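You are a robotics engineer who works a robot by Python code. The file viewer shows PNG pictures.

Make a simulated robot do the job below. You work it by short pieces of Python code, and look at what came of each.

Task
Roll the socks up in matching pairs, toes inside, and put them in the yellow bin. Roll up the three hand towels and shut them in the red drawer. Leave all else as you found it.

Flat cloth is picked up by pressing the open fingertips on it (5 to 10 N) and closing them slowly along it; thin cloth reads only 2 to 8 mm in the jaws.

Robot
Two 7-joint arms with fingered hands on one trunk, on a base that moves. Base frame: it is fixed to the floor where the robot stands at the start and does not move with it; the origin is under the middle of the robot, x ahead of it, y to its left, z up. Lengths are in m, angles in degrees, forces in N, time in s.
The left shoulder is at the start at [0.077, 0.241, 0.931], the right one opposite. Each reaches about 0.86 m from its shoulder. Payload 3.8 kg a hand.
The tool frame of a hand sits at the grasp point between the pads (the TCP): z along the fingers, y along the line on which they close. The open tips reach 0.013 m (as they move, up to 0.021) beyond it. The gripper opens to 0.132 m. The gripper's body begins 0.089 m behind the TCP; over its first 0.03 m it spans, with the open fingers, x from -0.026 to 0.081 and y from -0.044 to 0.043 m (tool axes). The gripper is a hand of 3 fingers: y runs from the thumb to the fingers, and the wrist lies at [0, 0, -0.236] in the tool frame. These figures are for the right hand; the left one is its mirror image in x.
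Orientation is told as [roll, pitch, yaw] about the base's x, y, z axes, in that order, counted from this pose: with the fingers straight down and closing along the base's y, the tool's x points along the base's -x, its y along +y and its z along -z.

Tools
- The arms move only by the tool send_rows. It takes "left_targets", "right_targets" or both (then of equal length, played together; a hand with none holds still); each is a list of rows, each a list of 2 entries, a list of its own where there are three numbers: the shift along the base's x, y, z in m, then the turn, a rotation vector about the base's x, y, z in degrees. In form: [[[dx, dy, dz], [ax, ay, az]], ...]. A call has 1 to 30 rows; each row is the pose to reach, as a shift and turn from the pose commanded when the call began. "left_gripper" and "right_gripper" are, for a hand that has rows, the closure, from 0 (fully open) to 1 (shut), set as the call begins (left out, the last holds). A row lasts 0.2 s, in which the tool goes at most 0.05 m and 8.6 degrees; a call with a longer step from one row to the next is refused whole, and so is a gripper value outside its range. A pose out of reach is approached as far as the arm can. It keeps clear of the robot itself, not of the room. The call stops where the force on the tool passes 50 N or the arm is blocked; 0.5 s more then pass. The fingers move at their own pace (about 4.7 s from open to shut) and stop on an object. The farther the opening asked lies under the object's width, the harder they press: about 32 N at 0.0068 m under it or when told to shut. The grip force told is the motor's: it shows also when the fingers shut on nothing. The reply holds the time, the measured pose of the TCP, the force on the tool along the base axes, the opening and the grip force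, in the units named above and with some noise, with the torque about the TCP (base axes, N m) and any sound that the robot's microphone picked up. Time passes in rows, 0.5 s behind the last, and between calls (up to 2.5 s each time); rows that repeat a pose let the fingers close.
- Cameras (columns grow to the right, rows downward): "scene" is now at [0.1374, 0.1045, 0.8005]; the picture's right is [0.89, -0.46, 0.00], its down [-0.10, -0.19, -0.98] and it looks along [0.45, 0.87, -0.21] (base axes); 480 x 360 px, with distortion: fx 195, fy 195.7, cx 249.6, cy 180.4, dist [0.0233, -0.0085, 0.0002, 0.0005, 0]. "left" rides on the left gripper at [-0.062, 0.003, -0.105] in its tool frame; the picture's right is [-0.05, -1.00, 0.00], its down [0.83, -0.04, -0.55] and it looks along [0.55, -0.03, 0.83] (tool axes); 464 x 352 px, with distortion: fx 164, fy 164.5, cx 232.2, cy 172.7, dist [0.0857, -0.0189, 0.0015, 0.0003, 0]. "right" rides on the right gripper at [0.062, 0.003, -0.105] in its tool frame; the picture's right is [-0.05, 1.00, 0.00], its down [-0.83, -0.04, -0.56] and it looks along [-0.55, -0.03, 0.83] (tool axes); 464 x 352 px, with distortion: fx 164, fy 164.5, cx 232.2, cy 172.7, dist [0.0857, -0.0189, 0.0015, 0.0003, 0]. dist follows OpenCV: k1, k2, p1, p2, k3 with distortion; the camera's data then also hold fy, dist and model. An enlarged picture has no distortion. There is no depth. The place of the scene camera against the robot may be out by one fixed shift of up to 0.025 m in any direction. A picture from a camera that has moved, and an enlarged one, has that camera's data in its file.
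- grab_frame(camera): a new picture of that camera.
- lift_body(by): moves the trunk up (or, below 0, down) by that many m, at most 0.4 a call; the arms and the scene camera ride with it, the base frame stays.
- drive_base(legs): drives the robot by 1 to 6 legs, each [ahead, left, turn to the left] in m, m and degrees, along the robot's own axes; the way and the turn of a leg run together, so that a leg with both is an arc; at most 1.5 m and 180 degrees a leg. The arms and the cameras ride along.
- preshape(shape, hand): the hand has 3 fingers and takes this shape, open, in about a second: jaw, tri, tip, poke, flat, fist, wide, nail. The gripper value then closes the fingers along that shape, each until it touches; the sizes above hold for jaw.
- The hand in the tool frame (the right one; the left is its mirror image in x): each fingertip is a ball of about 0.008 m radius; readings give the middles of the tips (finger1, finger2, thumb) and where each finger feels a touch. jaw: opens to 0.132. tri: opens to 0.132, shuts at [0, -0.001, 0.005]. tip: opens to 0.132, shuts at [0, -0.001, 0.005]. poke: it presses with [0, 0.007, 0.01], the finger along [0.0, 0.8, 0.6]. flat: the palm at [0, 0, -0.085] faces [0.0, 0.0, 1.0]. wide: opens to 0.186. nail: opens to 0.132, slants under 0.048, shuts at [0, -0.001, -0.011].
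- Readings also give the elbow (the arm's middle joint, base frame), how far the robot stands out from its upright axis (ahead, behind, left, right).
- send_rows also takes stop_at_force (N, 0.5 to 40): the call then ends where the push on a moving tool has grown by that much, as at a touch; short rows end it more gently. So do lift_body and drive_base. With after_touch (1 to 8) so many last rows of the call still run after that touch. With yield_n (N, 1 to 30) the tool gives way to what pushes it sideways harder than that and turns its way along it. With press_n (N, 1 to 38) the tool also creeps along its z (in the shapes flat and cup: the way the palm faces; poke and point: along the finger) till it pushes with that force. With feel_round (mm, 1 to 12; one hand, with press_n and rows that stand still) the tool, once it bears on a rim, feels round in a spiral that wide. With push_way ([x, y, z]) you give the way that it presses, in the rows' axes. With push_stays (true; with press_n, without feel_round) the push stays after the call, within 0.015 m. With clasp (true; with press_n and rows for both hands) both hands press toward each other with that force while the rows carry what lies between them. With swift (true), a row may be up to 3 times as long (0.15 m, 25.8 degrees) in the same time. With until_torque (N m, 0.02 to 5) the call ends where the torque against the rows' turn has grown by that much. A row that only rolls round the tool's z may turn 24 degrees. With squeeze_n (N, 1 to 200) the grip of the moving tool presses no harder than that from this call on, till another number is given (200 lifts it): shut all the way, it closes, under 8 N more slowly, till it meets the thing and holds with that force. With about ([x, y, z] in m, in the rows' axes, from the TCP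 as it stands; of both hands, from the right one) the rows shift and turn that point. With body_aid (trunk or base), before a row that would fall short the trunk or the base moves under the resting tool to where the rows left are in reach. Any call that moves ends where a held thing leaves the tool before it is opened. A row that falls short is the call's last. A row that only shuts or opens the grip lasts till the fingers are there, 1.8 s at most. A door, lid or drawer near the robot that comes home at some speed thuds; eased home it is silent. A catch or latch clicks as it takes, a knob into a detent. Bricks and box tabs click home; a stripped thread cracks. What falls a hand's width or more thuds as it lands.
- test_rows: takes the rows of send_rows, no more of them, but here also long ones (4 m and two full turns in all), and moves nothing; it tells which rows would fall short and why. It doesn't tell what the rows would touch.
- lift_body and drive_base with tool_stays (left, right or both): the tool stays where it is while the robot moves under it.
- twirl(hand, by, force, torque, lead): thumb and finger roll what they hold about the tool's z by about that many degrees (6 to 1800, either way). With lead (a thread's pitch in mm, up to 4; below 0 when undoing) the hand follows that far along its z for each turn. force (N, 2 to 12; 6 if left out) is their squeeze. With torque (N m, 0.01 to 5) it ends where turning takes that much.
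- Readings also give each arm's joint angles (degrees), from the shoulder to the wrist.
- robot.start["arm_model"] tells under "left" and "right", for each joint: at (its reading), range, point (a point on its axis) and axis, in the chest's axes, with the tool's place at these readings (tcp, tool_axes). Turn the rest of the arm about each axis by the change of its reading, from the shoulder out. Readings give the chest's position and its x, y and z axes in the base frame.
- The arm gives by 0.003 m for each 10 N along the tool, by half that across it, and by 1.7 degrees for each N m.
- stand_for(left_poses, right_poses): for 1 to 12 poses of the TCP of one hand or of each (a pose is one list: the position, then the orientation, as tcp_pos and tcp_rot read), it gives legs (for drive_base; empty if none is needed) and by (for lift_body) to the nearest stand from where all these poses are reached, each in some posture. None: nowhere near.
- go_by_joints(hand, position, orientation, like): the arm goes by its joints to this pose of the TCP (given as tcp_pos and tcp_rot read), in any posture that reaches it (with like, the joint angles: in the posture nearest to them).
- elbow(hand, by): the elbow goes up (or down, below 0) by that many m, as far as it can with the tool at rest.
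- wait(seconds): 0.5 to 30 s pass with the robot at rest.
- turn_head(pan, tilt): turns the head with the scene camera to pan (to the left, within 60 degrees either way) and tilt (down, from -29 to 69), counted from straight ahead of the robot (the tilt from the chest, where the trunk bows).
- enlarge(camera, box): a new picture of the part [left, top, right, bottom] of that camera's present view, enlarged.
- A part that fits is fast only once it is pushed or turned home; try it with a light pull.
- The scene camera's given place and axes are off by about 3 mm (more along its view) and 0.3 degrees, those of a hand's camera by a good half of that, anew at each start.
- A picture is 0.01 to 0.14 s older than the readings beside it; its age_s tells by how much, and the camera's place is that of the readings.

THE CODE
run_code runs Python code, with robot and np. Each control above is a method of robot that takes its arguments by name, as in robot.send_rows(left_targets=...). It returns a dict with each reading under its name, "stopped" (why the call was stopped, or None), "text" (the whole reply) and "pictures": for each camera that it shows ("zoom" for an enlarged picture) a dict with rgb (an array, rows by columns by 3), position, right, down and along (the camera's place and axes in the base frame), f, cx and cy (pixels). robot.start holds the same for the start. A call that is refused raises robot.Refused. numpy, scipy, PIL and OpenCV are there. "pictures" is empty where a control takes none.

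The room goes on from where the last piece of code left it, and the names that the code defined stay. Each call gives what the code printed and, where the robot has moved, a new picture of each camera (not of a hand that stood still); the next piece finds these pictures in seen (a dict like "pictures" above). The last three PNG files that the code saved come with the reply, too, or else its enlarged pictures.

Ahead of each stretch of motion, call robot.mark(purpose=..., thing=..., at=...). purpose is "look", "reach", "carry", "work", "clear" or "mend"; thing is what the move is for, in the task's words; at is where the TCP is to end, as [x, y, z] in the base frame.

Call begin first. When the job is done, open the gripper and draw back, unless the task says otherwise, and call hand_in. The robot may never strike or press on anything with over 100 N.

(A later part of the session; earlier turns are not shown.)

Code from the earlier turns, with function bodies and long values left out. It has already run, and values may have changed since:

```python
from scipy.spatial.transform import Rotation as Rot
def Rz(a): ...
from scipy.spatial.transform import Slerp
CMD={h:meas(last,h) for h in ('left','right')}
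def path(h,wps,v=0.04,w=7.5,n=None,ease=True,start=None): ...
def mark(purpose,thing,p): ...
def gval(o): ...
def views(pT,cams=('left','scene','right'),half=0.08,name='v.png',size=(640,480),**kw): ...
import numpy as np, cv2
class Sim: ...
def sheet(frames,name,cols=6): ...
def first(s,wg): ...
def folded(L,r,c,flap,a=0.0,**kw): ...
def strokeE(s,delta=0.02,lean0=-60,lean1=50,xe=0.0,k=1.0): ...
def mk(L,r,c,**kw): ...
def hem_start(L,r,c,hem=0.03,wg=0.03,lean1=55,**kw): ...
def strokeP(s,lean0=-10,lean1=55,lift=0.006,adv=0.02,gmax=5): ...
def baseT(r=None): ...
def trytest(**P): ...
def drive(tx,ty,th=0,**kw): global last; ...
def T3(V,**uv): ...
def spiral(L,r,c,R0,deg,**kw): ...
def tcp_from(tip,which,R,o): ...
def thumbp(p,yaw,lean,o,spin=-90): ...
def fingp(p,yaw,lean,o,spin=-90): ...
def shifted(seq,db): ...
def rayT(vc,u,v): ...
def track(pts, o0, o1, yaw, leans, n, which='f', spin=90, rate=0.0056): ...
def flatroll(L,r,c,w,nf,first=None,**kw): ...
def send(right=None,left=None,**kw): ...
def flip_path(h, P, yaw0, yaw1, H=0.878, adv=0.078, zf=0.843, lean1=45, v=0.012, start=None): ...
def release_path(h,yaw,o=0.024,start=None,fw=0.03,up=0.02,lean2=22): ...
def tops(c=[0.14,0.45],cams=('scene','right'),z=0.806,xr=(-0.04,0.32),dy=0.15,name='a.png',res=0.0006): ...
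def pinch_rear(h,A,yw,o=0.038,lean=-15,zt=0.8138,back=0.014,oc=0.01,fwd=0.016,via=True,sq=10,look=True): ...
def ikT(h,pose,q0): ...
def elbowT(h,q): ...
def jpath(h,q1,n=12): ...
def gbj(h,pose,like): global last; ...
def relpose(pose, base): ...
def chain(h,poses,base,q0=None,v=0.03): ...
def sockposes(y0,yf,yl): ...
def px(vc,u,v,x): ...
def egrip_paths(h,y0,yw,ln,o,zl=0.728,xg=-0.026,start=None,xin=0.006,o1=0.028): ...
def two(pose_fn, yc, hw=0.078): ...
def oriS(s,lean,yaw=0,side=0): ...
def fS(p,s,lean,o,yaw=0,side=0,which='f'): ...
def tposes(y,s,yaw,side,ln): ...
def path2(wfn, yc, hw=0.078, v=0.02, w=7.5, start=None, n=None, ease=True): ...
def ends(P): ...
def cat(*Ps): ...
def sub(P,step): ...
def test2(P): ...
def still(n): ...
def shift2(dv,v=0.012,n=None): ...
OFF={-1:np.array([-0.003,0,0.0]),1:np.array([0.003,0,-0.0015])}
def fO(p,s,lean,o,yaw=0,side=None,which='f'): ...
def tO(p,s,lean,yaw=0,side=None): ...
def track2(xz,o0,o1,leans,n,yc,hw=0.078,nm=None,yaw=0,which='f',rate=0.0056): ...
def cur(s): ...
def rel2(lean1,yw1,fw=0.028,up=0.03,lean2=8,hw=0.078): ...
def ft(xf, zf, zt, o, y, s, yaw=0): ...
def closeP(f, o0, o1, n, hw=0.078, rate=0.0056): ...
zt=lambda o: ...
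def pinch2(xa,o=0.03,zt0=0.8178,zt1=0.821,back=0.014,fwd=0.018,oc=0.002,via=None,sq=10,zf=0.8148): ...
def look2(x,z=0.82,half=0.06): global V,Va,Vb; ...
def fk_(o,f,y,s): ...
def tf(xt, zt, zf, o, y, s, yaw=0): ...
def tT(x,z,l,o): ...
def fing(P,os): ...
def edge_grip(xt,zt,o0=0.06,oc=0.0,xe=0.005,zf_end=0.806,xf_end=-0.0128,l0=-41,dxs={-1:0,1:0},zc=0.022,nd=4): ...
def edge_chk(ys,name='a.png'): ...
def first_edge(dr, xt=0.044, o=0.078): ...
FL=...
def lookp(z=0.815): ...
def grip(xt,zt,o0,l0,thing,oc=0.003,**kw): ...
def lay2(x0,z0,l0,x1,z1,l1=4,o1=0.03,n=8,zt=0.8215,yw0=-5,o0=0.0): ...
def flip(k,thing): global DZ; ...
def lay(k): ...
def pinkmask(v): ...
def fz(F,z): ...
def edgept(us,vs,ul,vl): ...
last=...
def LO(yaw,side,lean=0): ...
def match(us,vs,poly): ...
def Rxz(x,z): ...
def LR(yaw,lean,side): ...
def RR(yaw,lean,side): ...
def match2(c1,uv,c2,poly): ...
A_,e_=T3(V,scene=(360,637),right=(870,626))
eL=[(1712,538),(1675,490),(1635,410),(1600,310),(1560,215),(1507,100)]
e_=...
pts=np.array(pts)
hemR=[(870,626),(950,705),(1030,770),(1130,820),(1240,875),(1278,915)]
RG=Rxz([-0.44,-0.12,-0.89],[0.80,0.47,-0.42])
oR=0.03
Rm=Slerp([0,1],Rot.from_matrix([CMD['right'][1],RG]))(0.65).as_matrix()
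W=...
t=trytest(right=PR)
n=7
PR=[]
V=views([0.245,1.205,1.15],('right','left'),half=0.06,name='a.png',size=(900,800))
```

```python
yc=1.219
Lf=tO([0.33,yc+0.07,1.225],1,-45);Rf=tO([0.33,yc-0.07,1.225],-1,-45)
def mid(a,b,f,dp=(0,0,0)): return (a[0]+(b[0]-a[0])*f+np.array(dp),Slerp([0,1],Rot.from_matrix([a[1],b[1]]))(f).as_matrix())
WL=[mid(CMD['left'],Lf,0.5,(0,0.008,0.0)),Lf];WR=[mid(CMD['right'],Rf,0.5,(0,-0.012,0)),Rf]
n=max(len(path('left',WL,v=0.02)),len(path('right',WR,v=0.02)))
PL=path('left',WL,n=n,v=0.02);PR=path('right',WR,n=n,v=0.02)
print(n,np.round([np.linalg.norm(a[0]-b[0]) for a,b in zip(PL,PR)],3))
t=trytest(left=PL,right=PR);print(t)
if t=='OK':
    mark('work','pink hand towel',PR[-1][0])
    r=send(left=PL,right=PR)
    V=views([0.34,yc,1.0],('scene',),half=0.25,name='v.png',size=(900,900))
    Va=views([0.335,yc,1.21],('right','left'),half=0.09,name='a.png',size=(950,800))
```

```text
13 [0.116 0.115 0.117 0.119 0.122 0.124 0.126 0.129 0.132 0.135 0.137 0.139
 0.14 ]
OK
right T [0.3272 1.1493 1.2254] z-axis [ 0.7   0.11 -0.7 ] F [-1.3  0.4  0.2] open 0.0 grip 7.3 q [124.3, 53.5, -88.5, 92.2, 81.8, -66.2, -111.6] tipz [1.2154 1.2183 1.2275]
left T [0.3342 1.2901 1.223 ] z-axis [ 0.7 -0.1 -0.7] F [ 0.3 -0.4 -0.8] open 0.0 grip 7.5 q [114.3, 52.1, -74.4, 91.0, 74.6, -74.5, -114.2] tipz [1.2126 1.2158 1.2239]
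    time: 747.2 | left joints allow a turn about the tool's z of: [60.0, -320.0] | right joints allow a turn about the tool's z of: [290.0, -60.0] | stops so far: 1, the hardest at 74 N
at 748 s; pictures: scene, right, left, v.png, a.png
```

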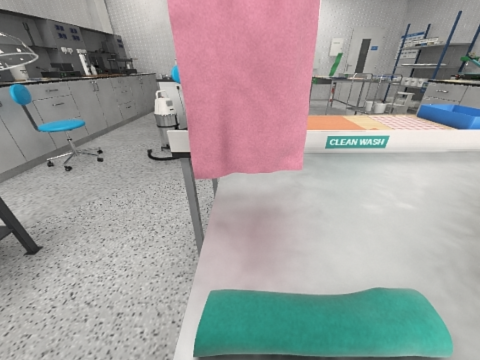

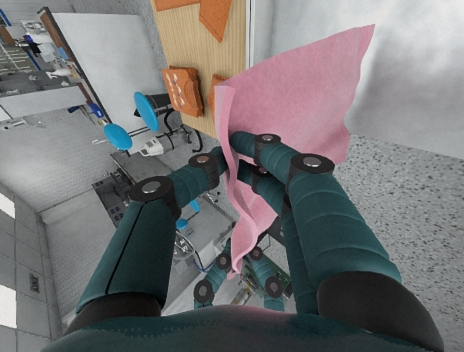

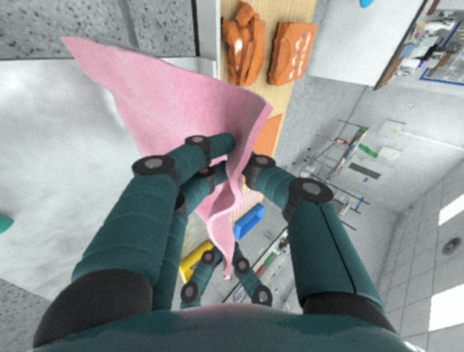

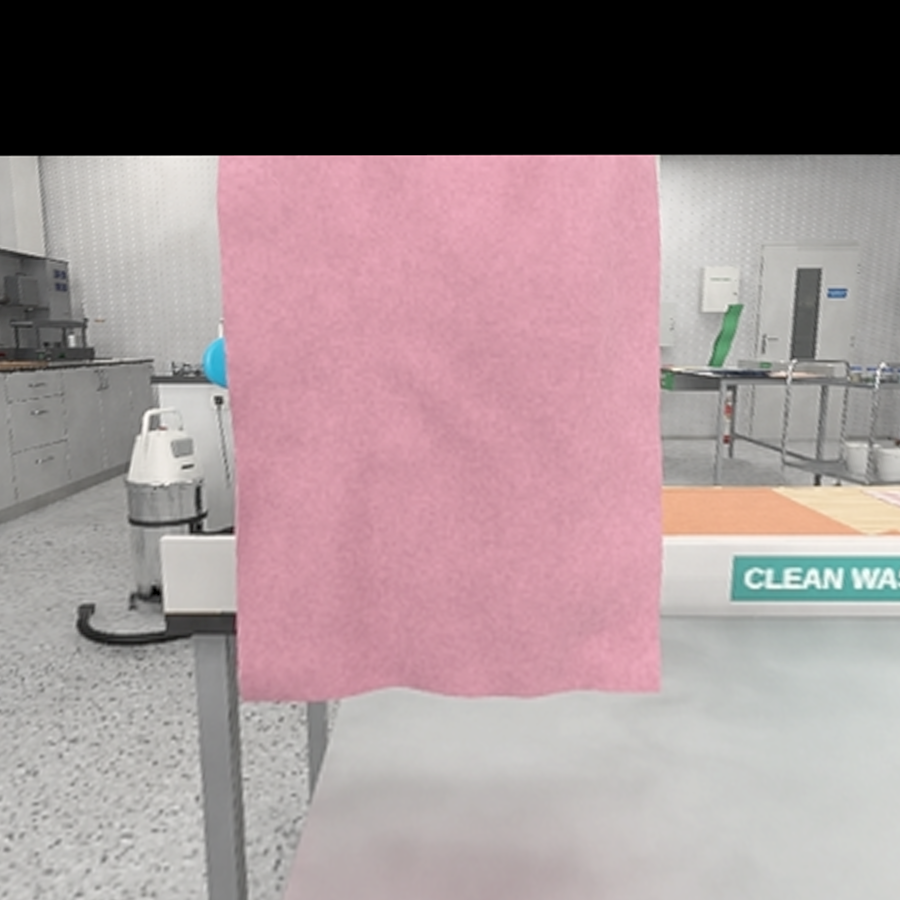

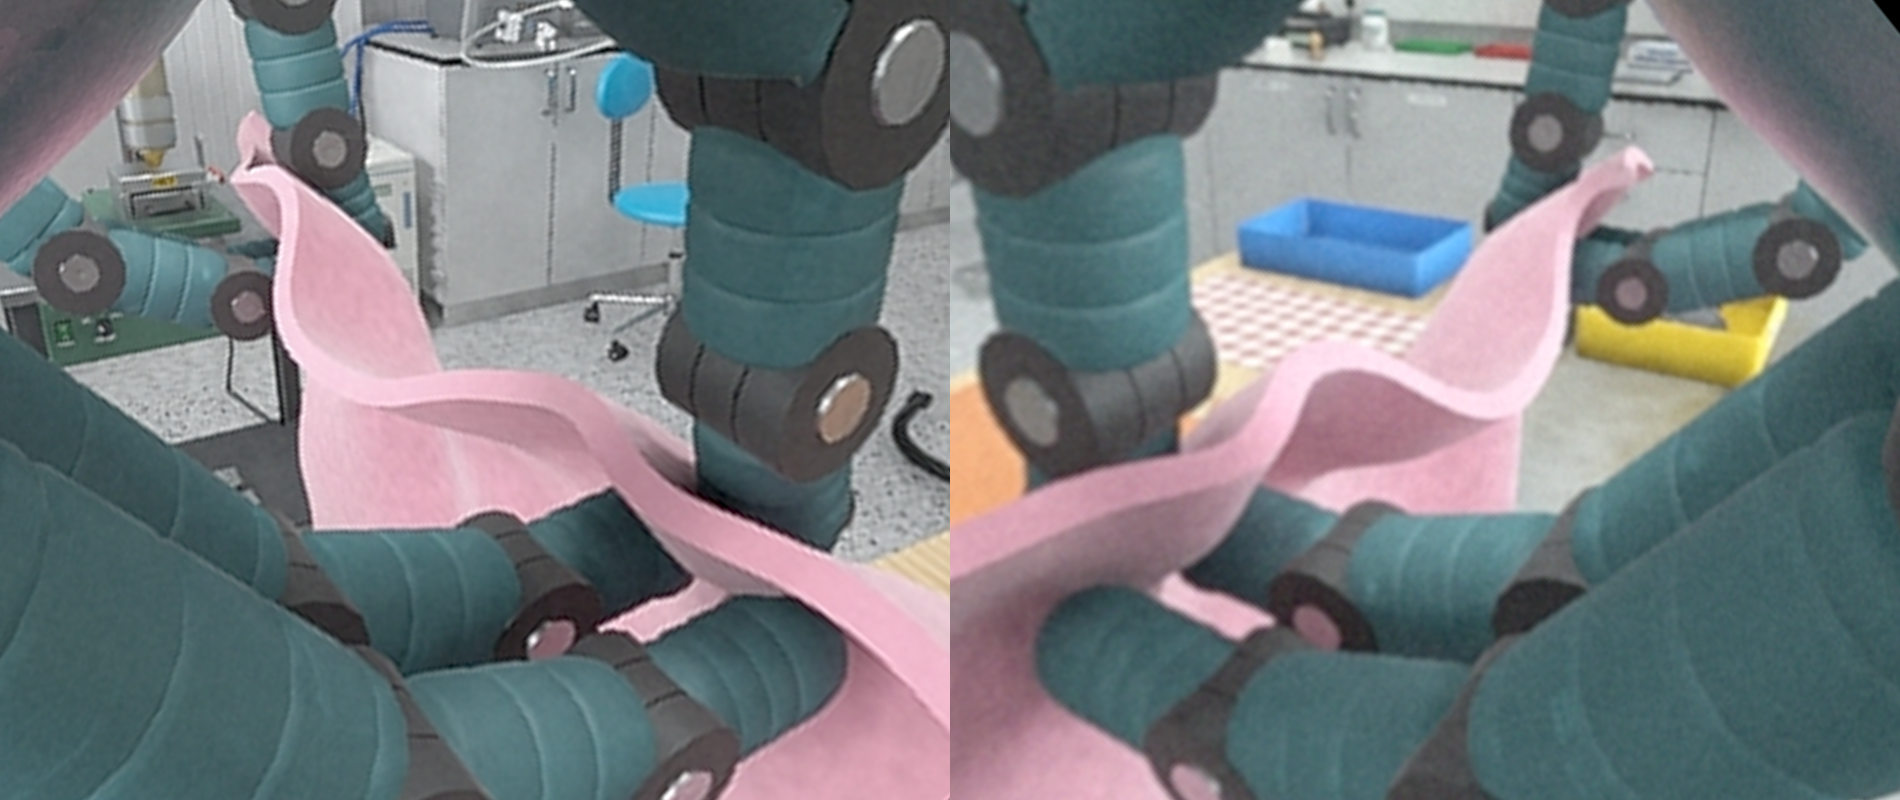

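```python
mark('carry','pink hand towel',[0.225,0.82-0.07,1.225])
r=drive(-0.385,0.82)
yc=float(round((CMD['left'][0][1]+CMD['right'][0][1])/2,3));print(yc,CMD['left'][0],CMD['right'][0])
hw=0.072
P1=path2(lambda y,s:[tO([0.33,y,1.205],s,-50),tO([0.378,y,1.178],s,-52)],yc,hw=hw,v=0.022)
P2=path2(lambda y,s:[tO([0.345,y,1.148],s,-52),tO([0.29,y,1.105],s,-50),tO([0.185,y,1.005],s,-48),tO([0.08,y,0.90],s,-46),tO([0.03,y,0.852],s,-45)],yc,hw=hw,v=0.027,start=ends(P1))
print(test2(cat(P1,P2)),len(P1['right']),len(P2['right']))
V=views([0.25,yc,0.9],('scene',),half=0.3,name='v.png',size=(1000,800))
```

```text
base [-0.385  0.818  0.   ] -0.1 None
0.818 [0.22620504 0.88806226 1.2233    ] [0.21994747 0.74786379 1.225     ]
OK 9 19
at 752 s; pictures: scene, right, left, v.png
```

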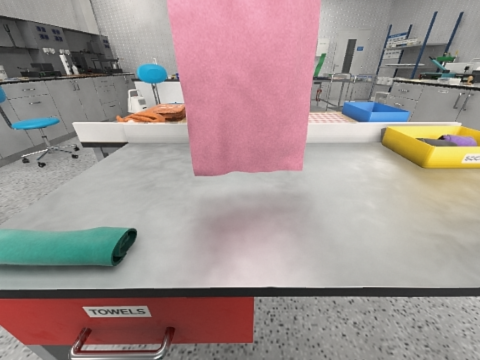

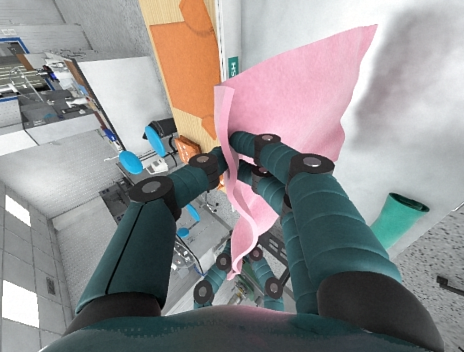

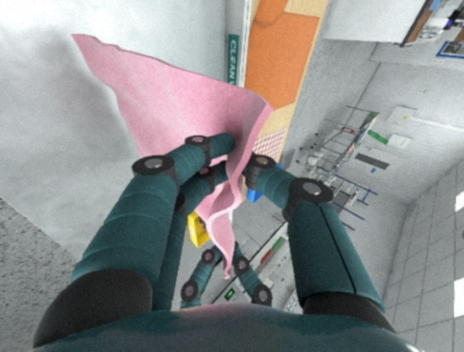

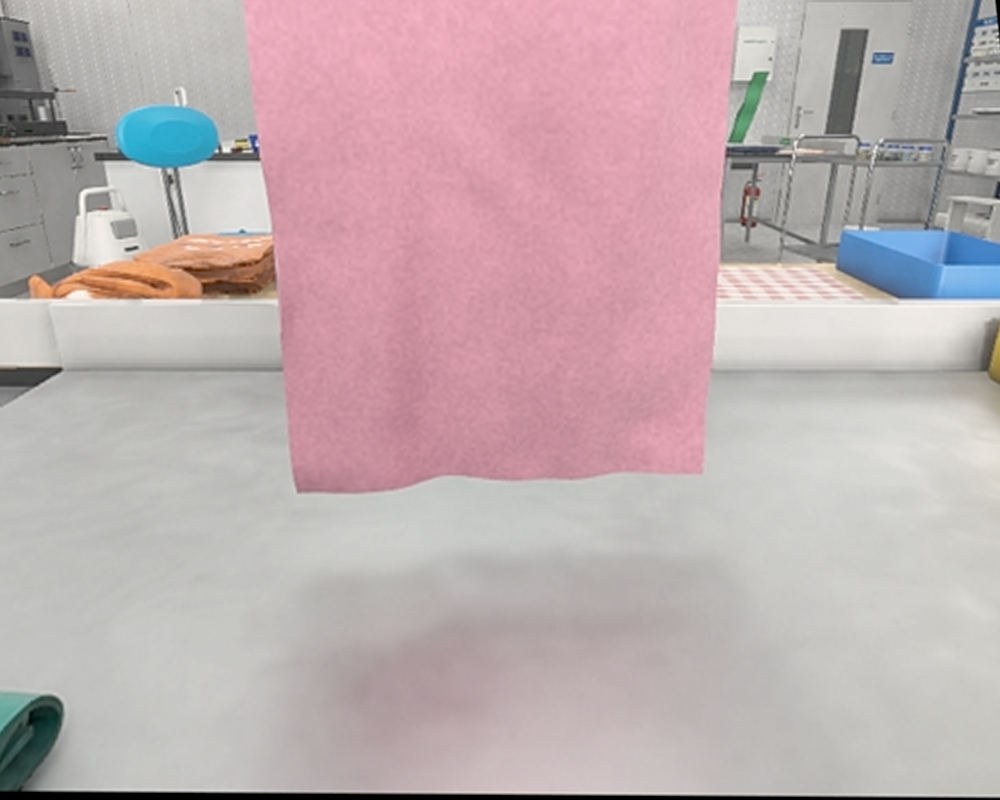

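```python
P2=path2(lambda y,s:[tO([0.345,y,1.148],s,-52),tO([0.29,y,1.105],s,-50),tO([0.185,y,1.005],s,-48),tO([0.08,y,0.90],s,-46),tO([0.02,y,0.848],s,-44),tO([-0.008,y,0.826],s,-42)],yc,hw=hw,v=0.027,start=ends(P1))
PP=cat(P1,P2);print(len(PP['right']),test2(PP))
mark('work','pink hand towel',PP['right'][-1][0])
if len(PP['right'])<=30: r=send(**PP)
else:
    send(**P1,quiet=True);r=send(**P2)
look2(0.0,0.815,0.06)
tops([0.18,yc],('scene','right','left'),z=0.805,xr=(-0.05,0.42),dy=0.16,name='v.png',res=0.0006)
```

```text
30 OK
right T [-0.0114  0.746   0.8254] z-axis [ 0.66  0.1  -0.74] F [-1.3  0.3  0.3] open 0.0 grip 6.8 q [82.8, 38.7, -108.9, 132.6, 15.7, -86.2, -53.1] tipz [0.8155 0.8183 0.827 ]
left T [-0.0056  0.8895  0.8241] z-axis [ 0.66 -0.1  -0.74] F [ 0.6 -0.1 -0.7] open 0.0 grip 6.6 q [71.8, 42.0, -98.1, 132.2, 12.7, -88.1, -64.8] tipz [0.8137 0.8169 0.8245]
    time: 760.7 | left joints allow a turn about the tool's z of: [170.0, -250.0] | right joints allow a turn about the tool's z of: [280.0, -170.0] | stops so far: 1, the hardest at 74 N
at 762 s; pictures: scene, right, left, a.png, b.png, v.png
```

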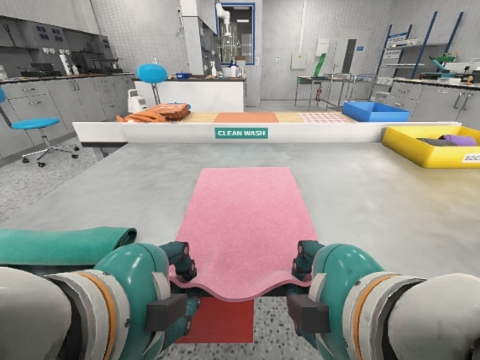

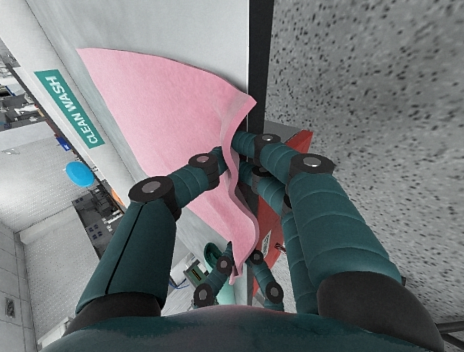

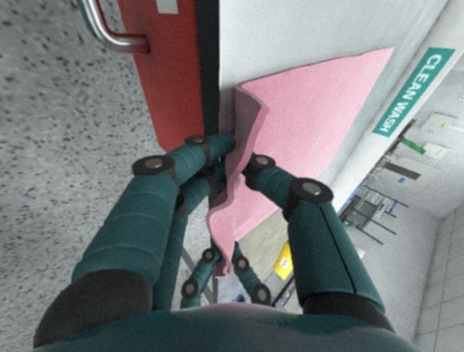

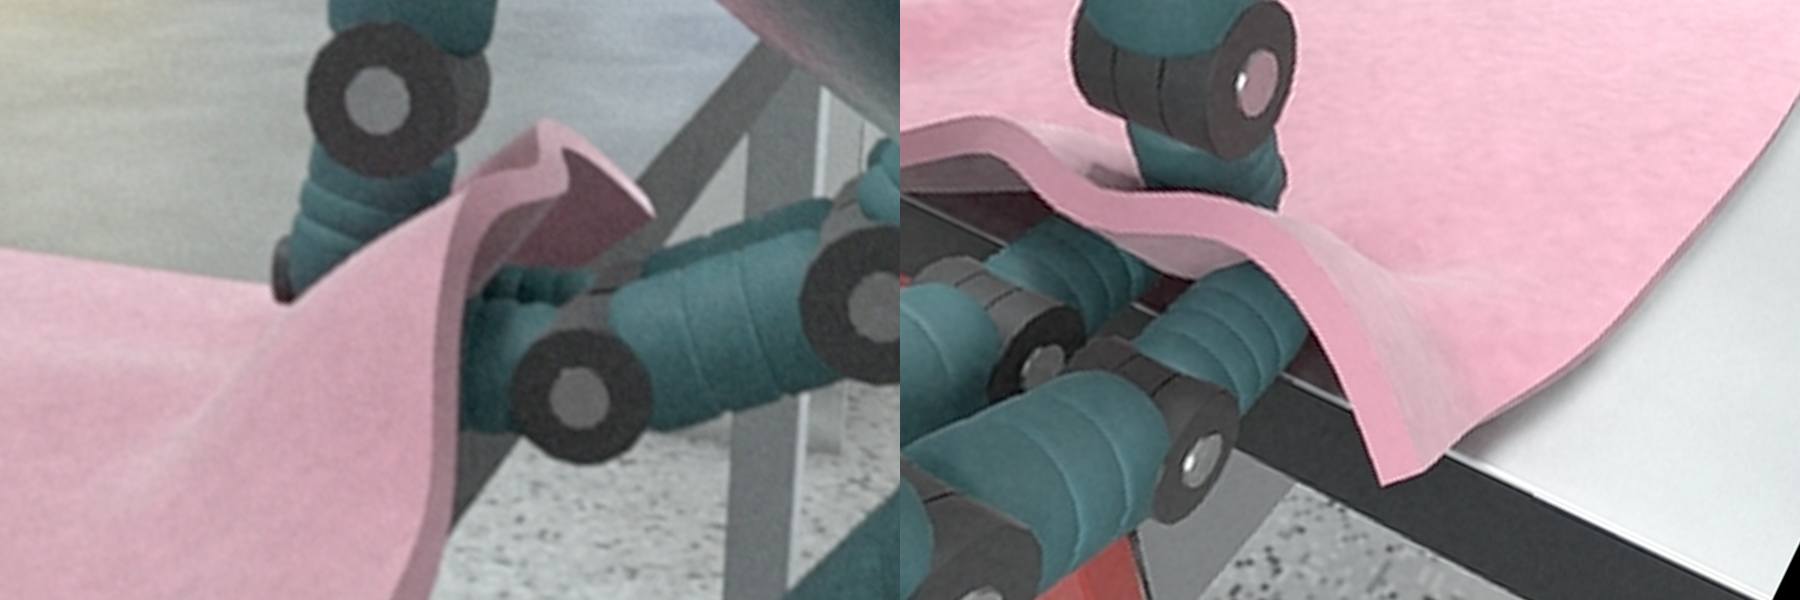

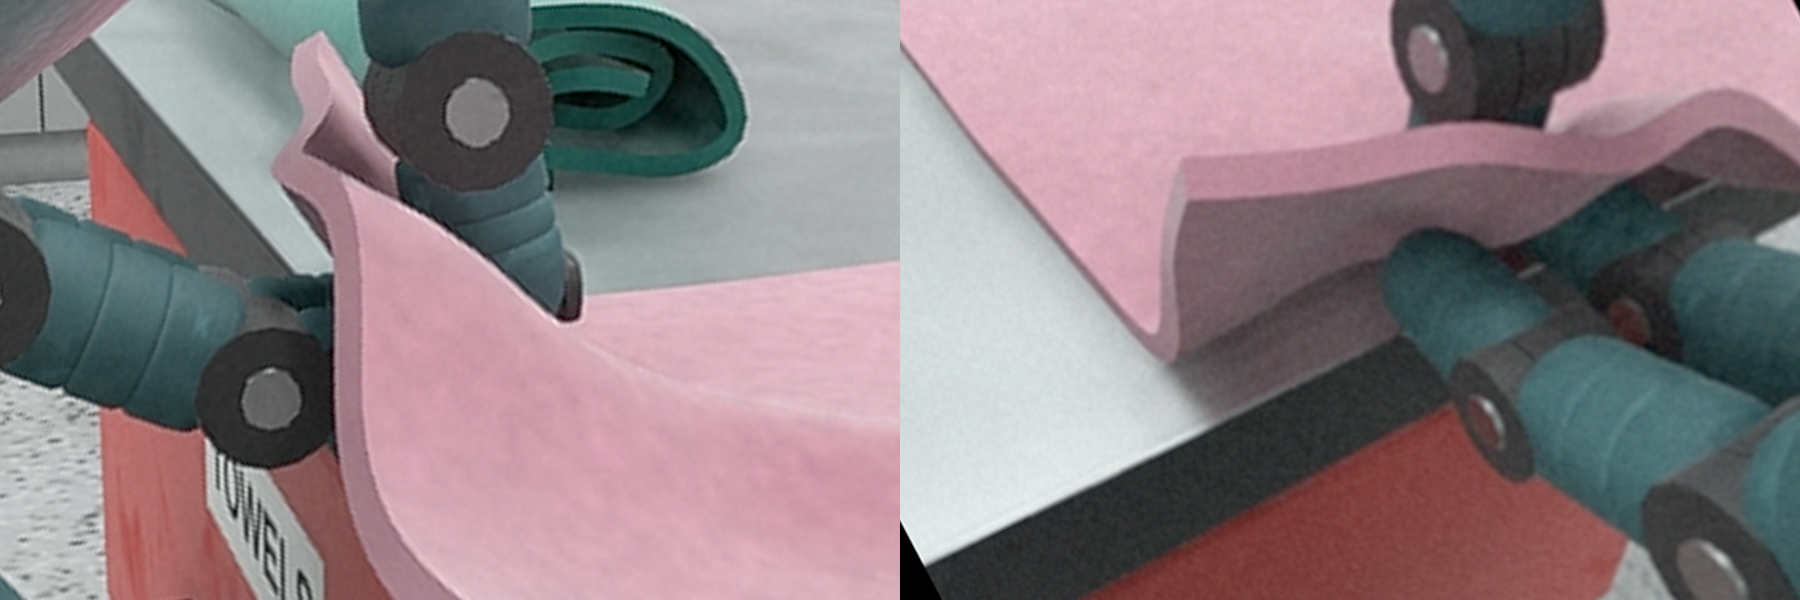

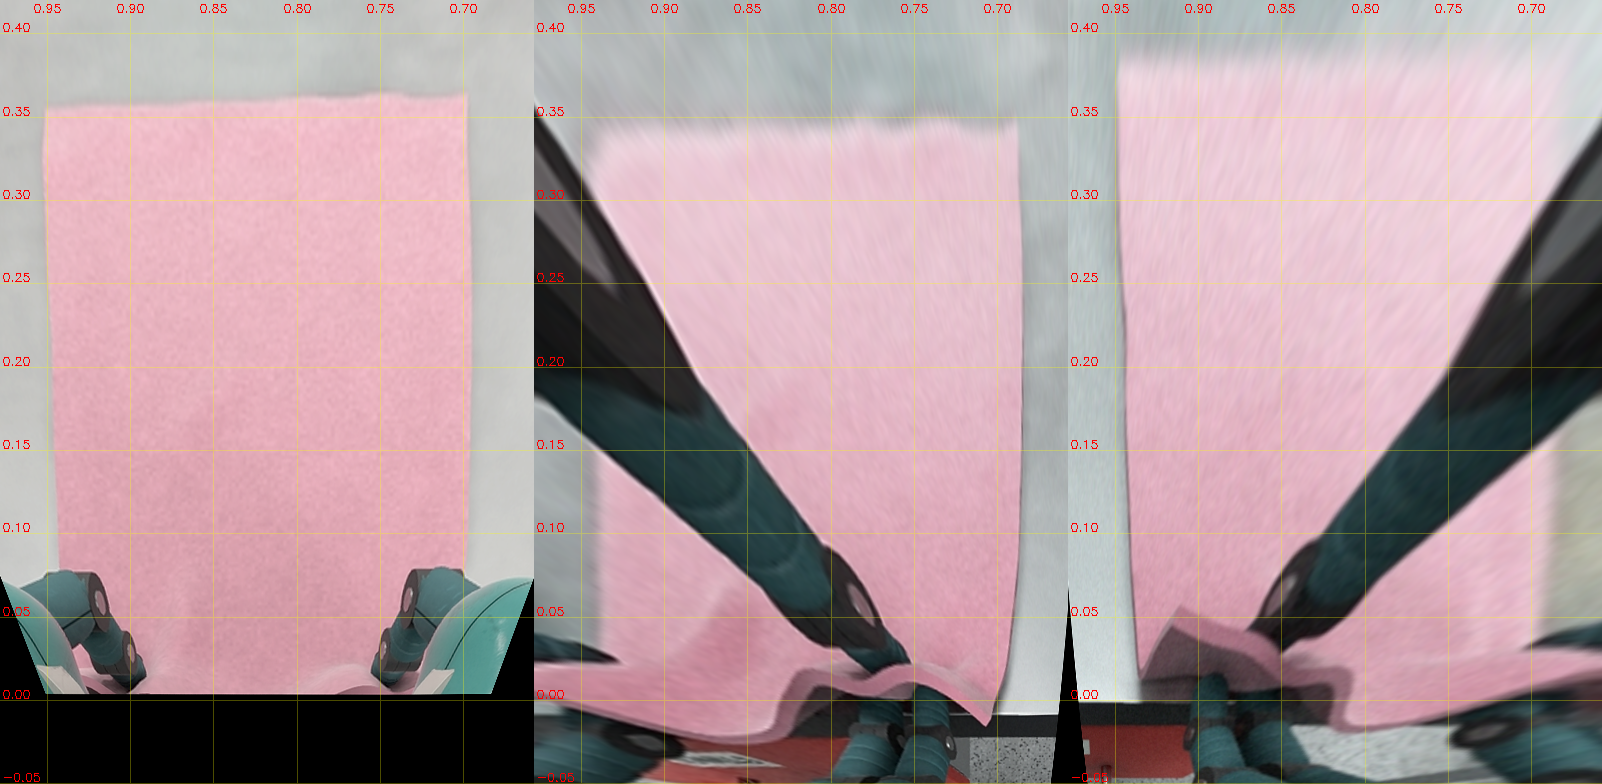

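```python
edge_chk([('right',0.675),('left',0.955)])
```

```text
at 762 s; pictures: a.png
```

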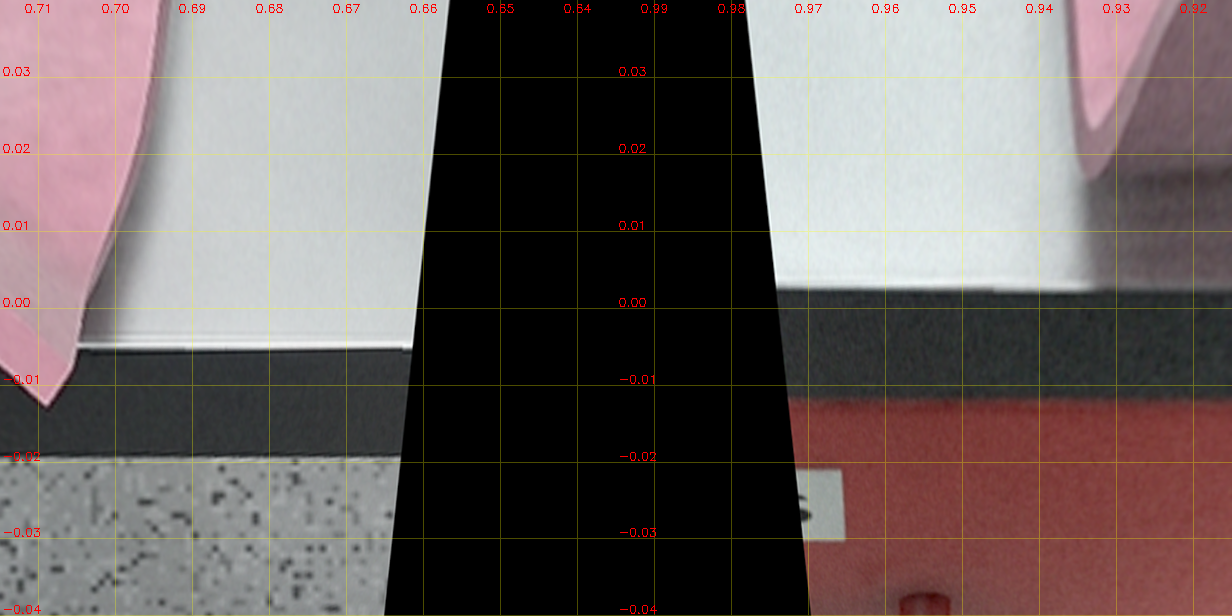

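```python
OFF[-1][0]=-0.004;OFF[1][0]=0.0025
HW=0.0765
def flip(k,thing,hw=0.078,skip=0):
    d=FL[k];dz={}
    for h,s in (('right',-1),('left',1)):
        x,z,l,yw=d['w'][-1];p,R=tO([x,0,z],s,l,yw);th=p+R@np.array(last[h+'_fingertips'][2])-OFF[s];dz[s]=max(0,d['zt']+0.0005-th[2])
    print('raise',dz)
    PF=path2(lambda y,s:[tO([x,y,z+dz[s]*a],s,l,yw) for (x,z,l,yw),a in zip(d['w'],(0,0,0.3,0.8,1))][skip:],yc,hw=hw,v=0.013,w=8)
    t=trytest(**PF)
    if t!='OK': print(t);return None
    global DZ;DZ=max(dz.values())
    mark('work',thing,PF['right'][-1][0]);return send(**PF)
r=flip(1,'pink hand towel',hw=HW,skip=1)
look2(0.04,0.82,0.06)
```

```text
raise {-1: np.float64(4.676869205610945e-05), 1: 0}
right T [0.0406 0.7411 0.8313] z-axis [-0.69  0.17 -0.7 ] F [-1.6  1.2  0.7] open 0.0 grip 7.2 q [82.6, 20.4, -90.1, 36.9, 127.9, -101.0, -143.3] tipz [0.83   0.8323 0.8229]
left T [0.0468 0.8938 0.8297] z-axis [-0.69 -0.17 -0.7 ] F [-0.3  0.5 -0.5] open 0.0 grip 7.3 q [80.0, 18.2, -80.6, 32.0, 118.4, -105.2, -143.7] tipz [0.8294 0.8305 0.8212]
    time: 764.7 | left joints allow a turn about the tool's z of: [30.0, -320.0] | right joints allow a turn about the tool's z of: [320.0, -30.0] | stops so far: 1, the hardest at 74 N
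at 766 s; pictures: scene, right, left, v.png, a.png, b.png
```

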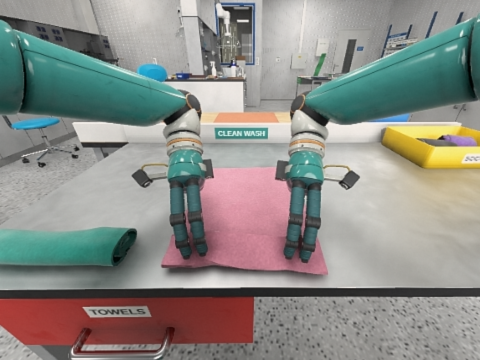

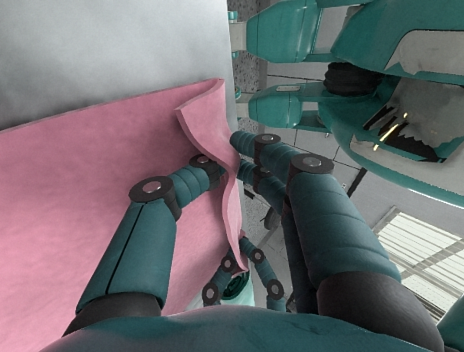

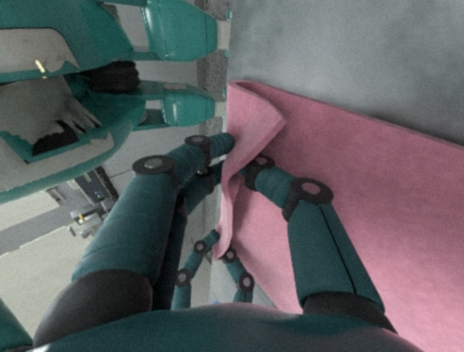

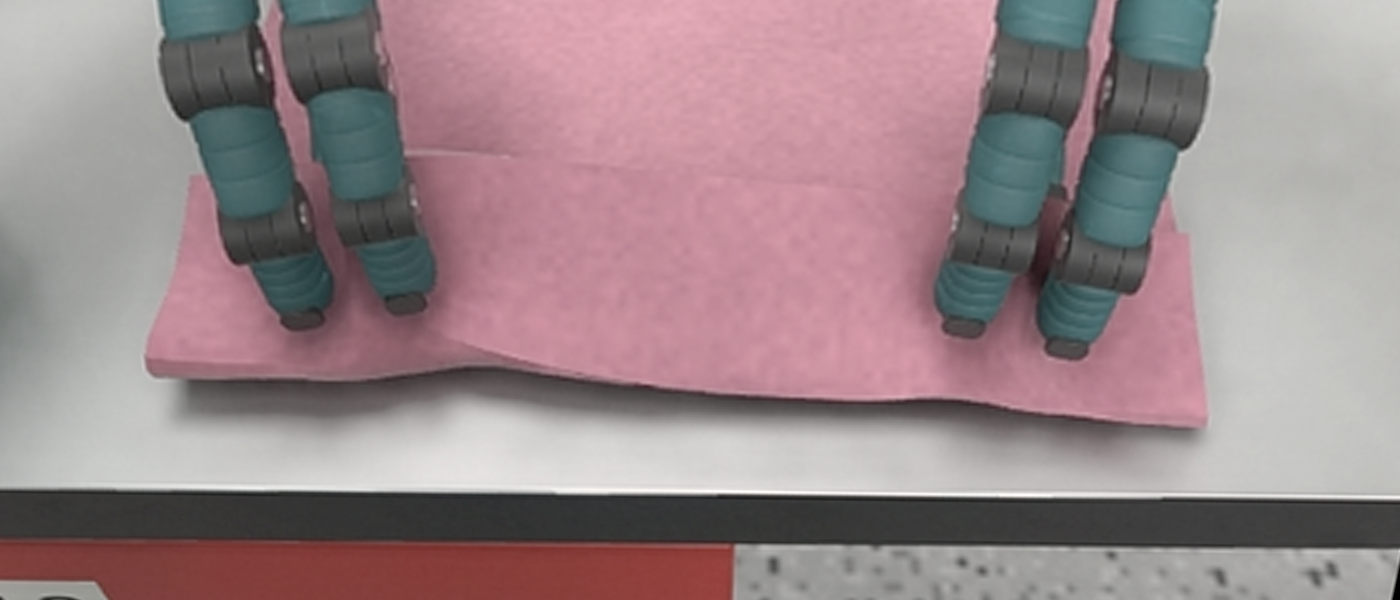

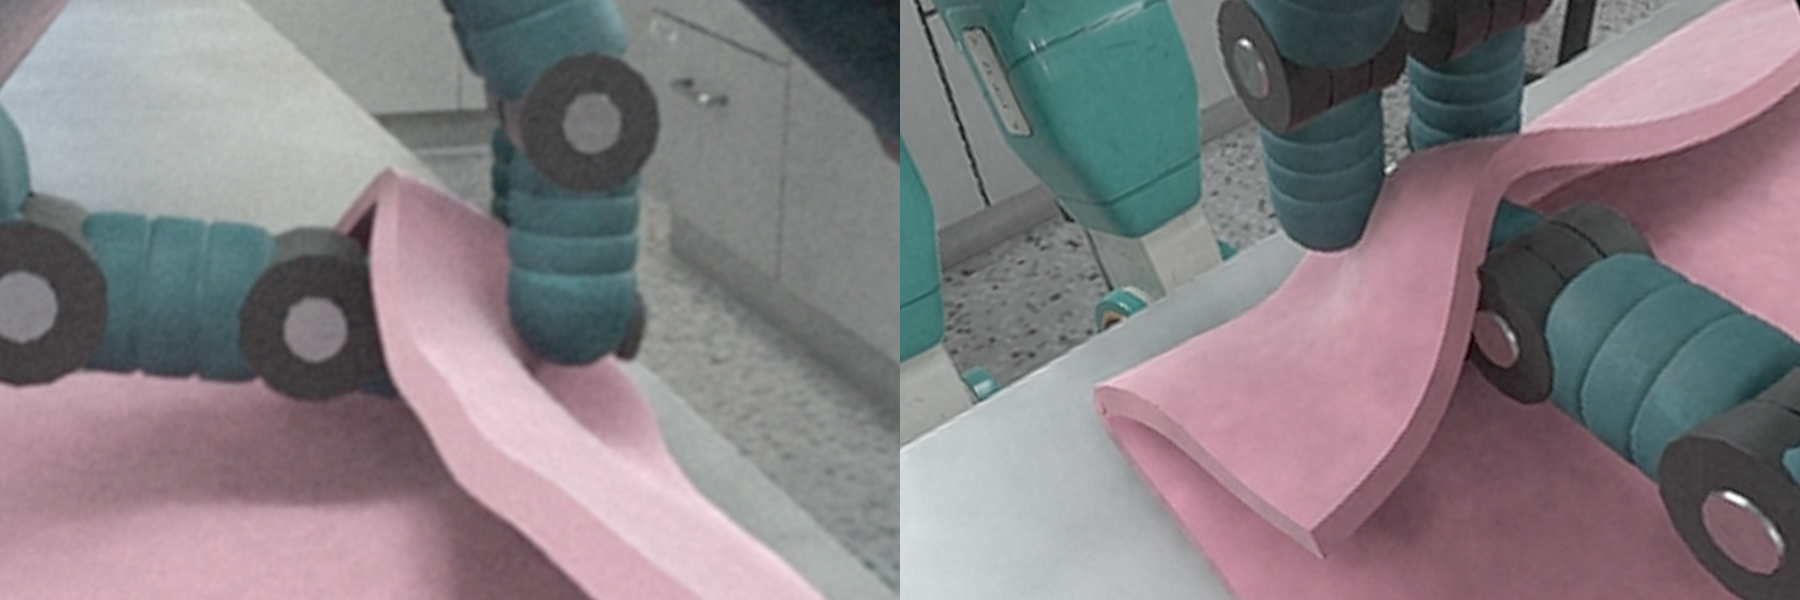

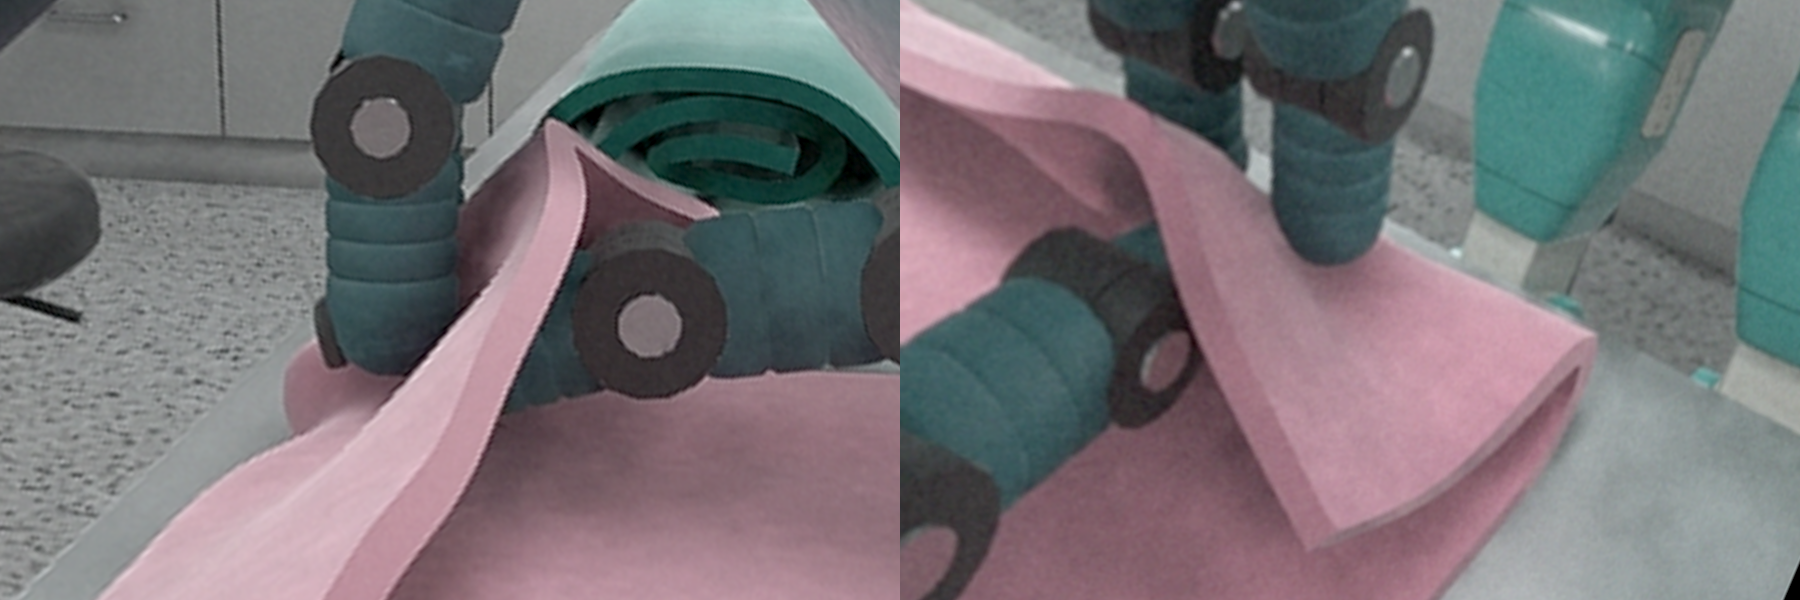

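```python
r=lay(1);lookp(0.812)
```

```text
right T [0.0686 0.7388 0.8417] z-axis [ 0.05  0.11 -0.99] F [-1.4  0.6  0.4] open 0.0306 grip 0.1 q [96.0, 44.3, -101.2, 98.3, 91.1, -55.4, -107.7] tipz [0.8342 0.8367 0.8387]
left T [0.0748 0.8964 0.84  ] z-axis [ 0.05 -0.11 -0.99] F [ 0.1  0.5 -0.9] open 0.0297 grip 0.1 q [85.9, 45.0, -87.8, 97.2, 84.1, -65.1, -109.0] tipz [0.8324 0.8351 0.837 ]
    time: 771.3 | left joints allow a turn about the tool's z of: [60.0, -280.0] | right joints allow a turn about the tool's z of: [280.0, -60.0] | stops so far: 1, the hardest at 74 N
at 771 s; pictures: scene, right, left, a.png, b.png, v.png
```

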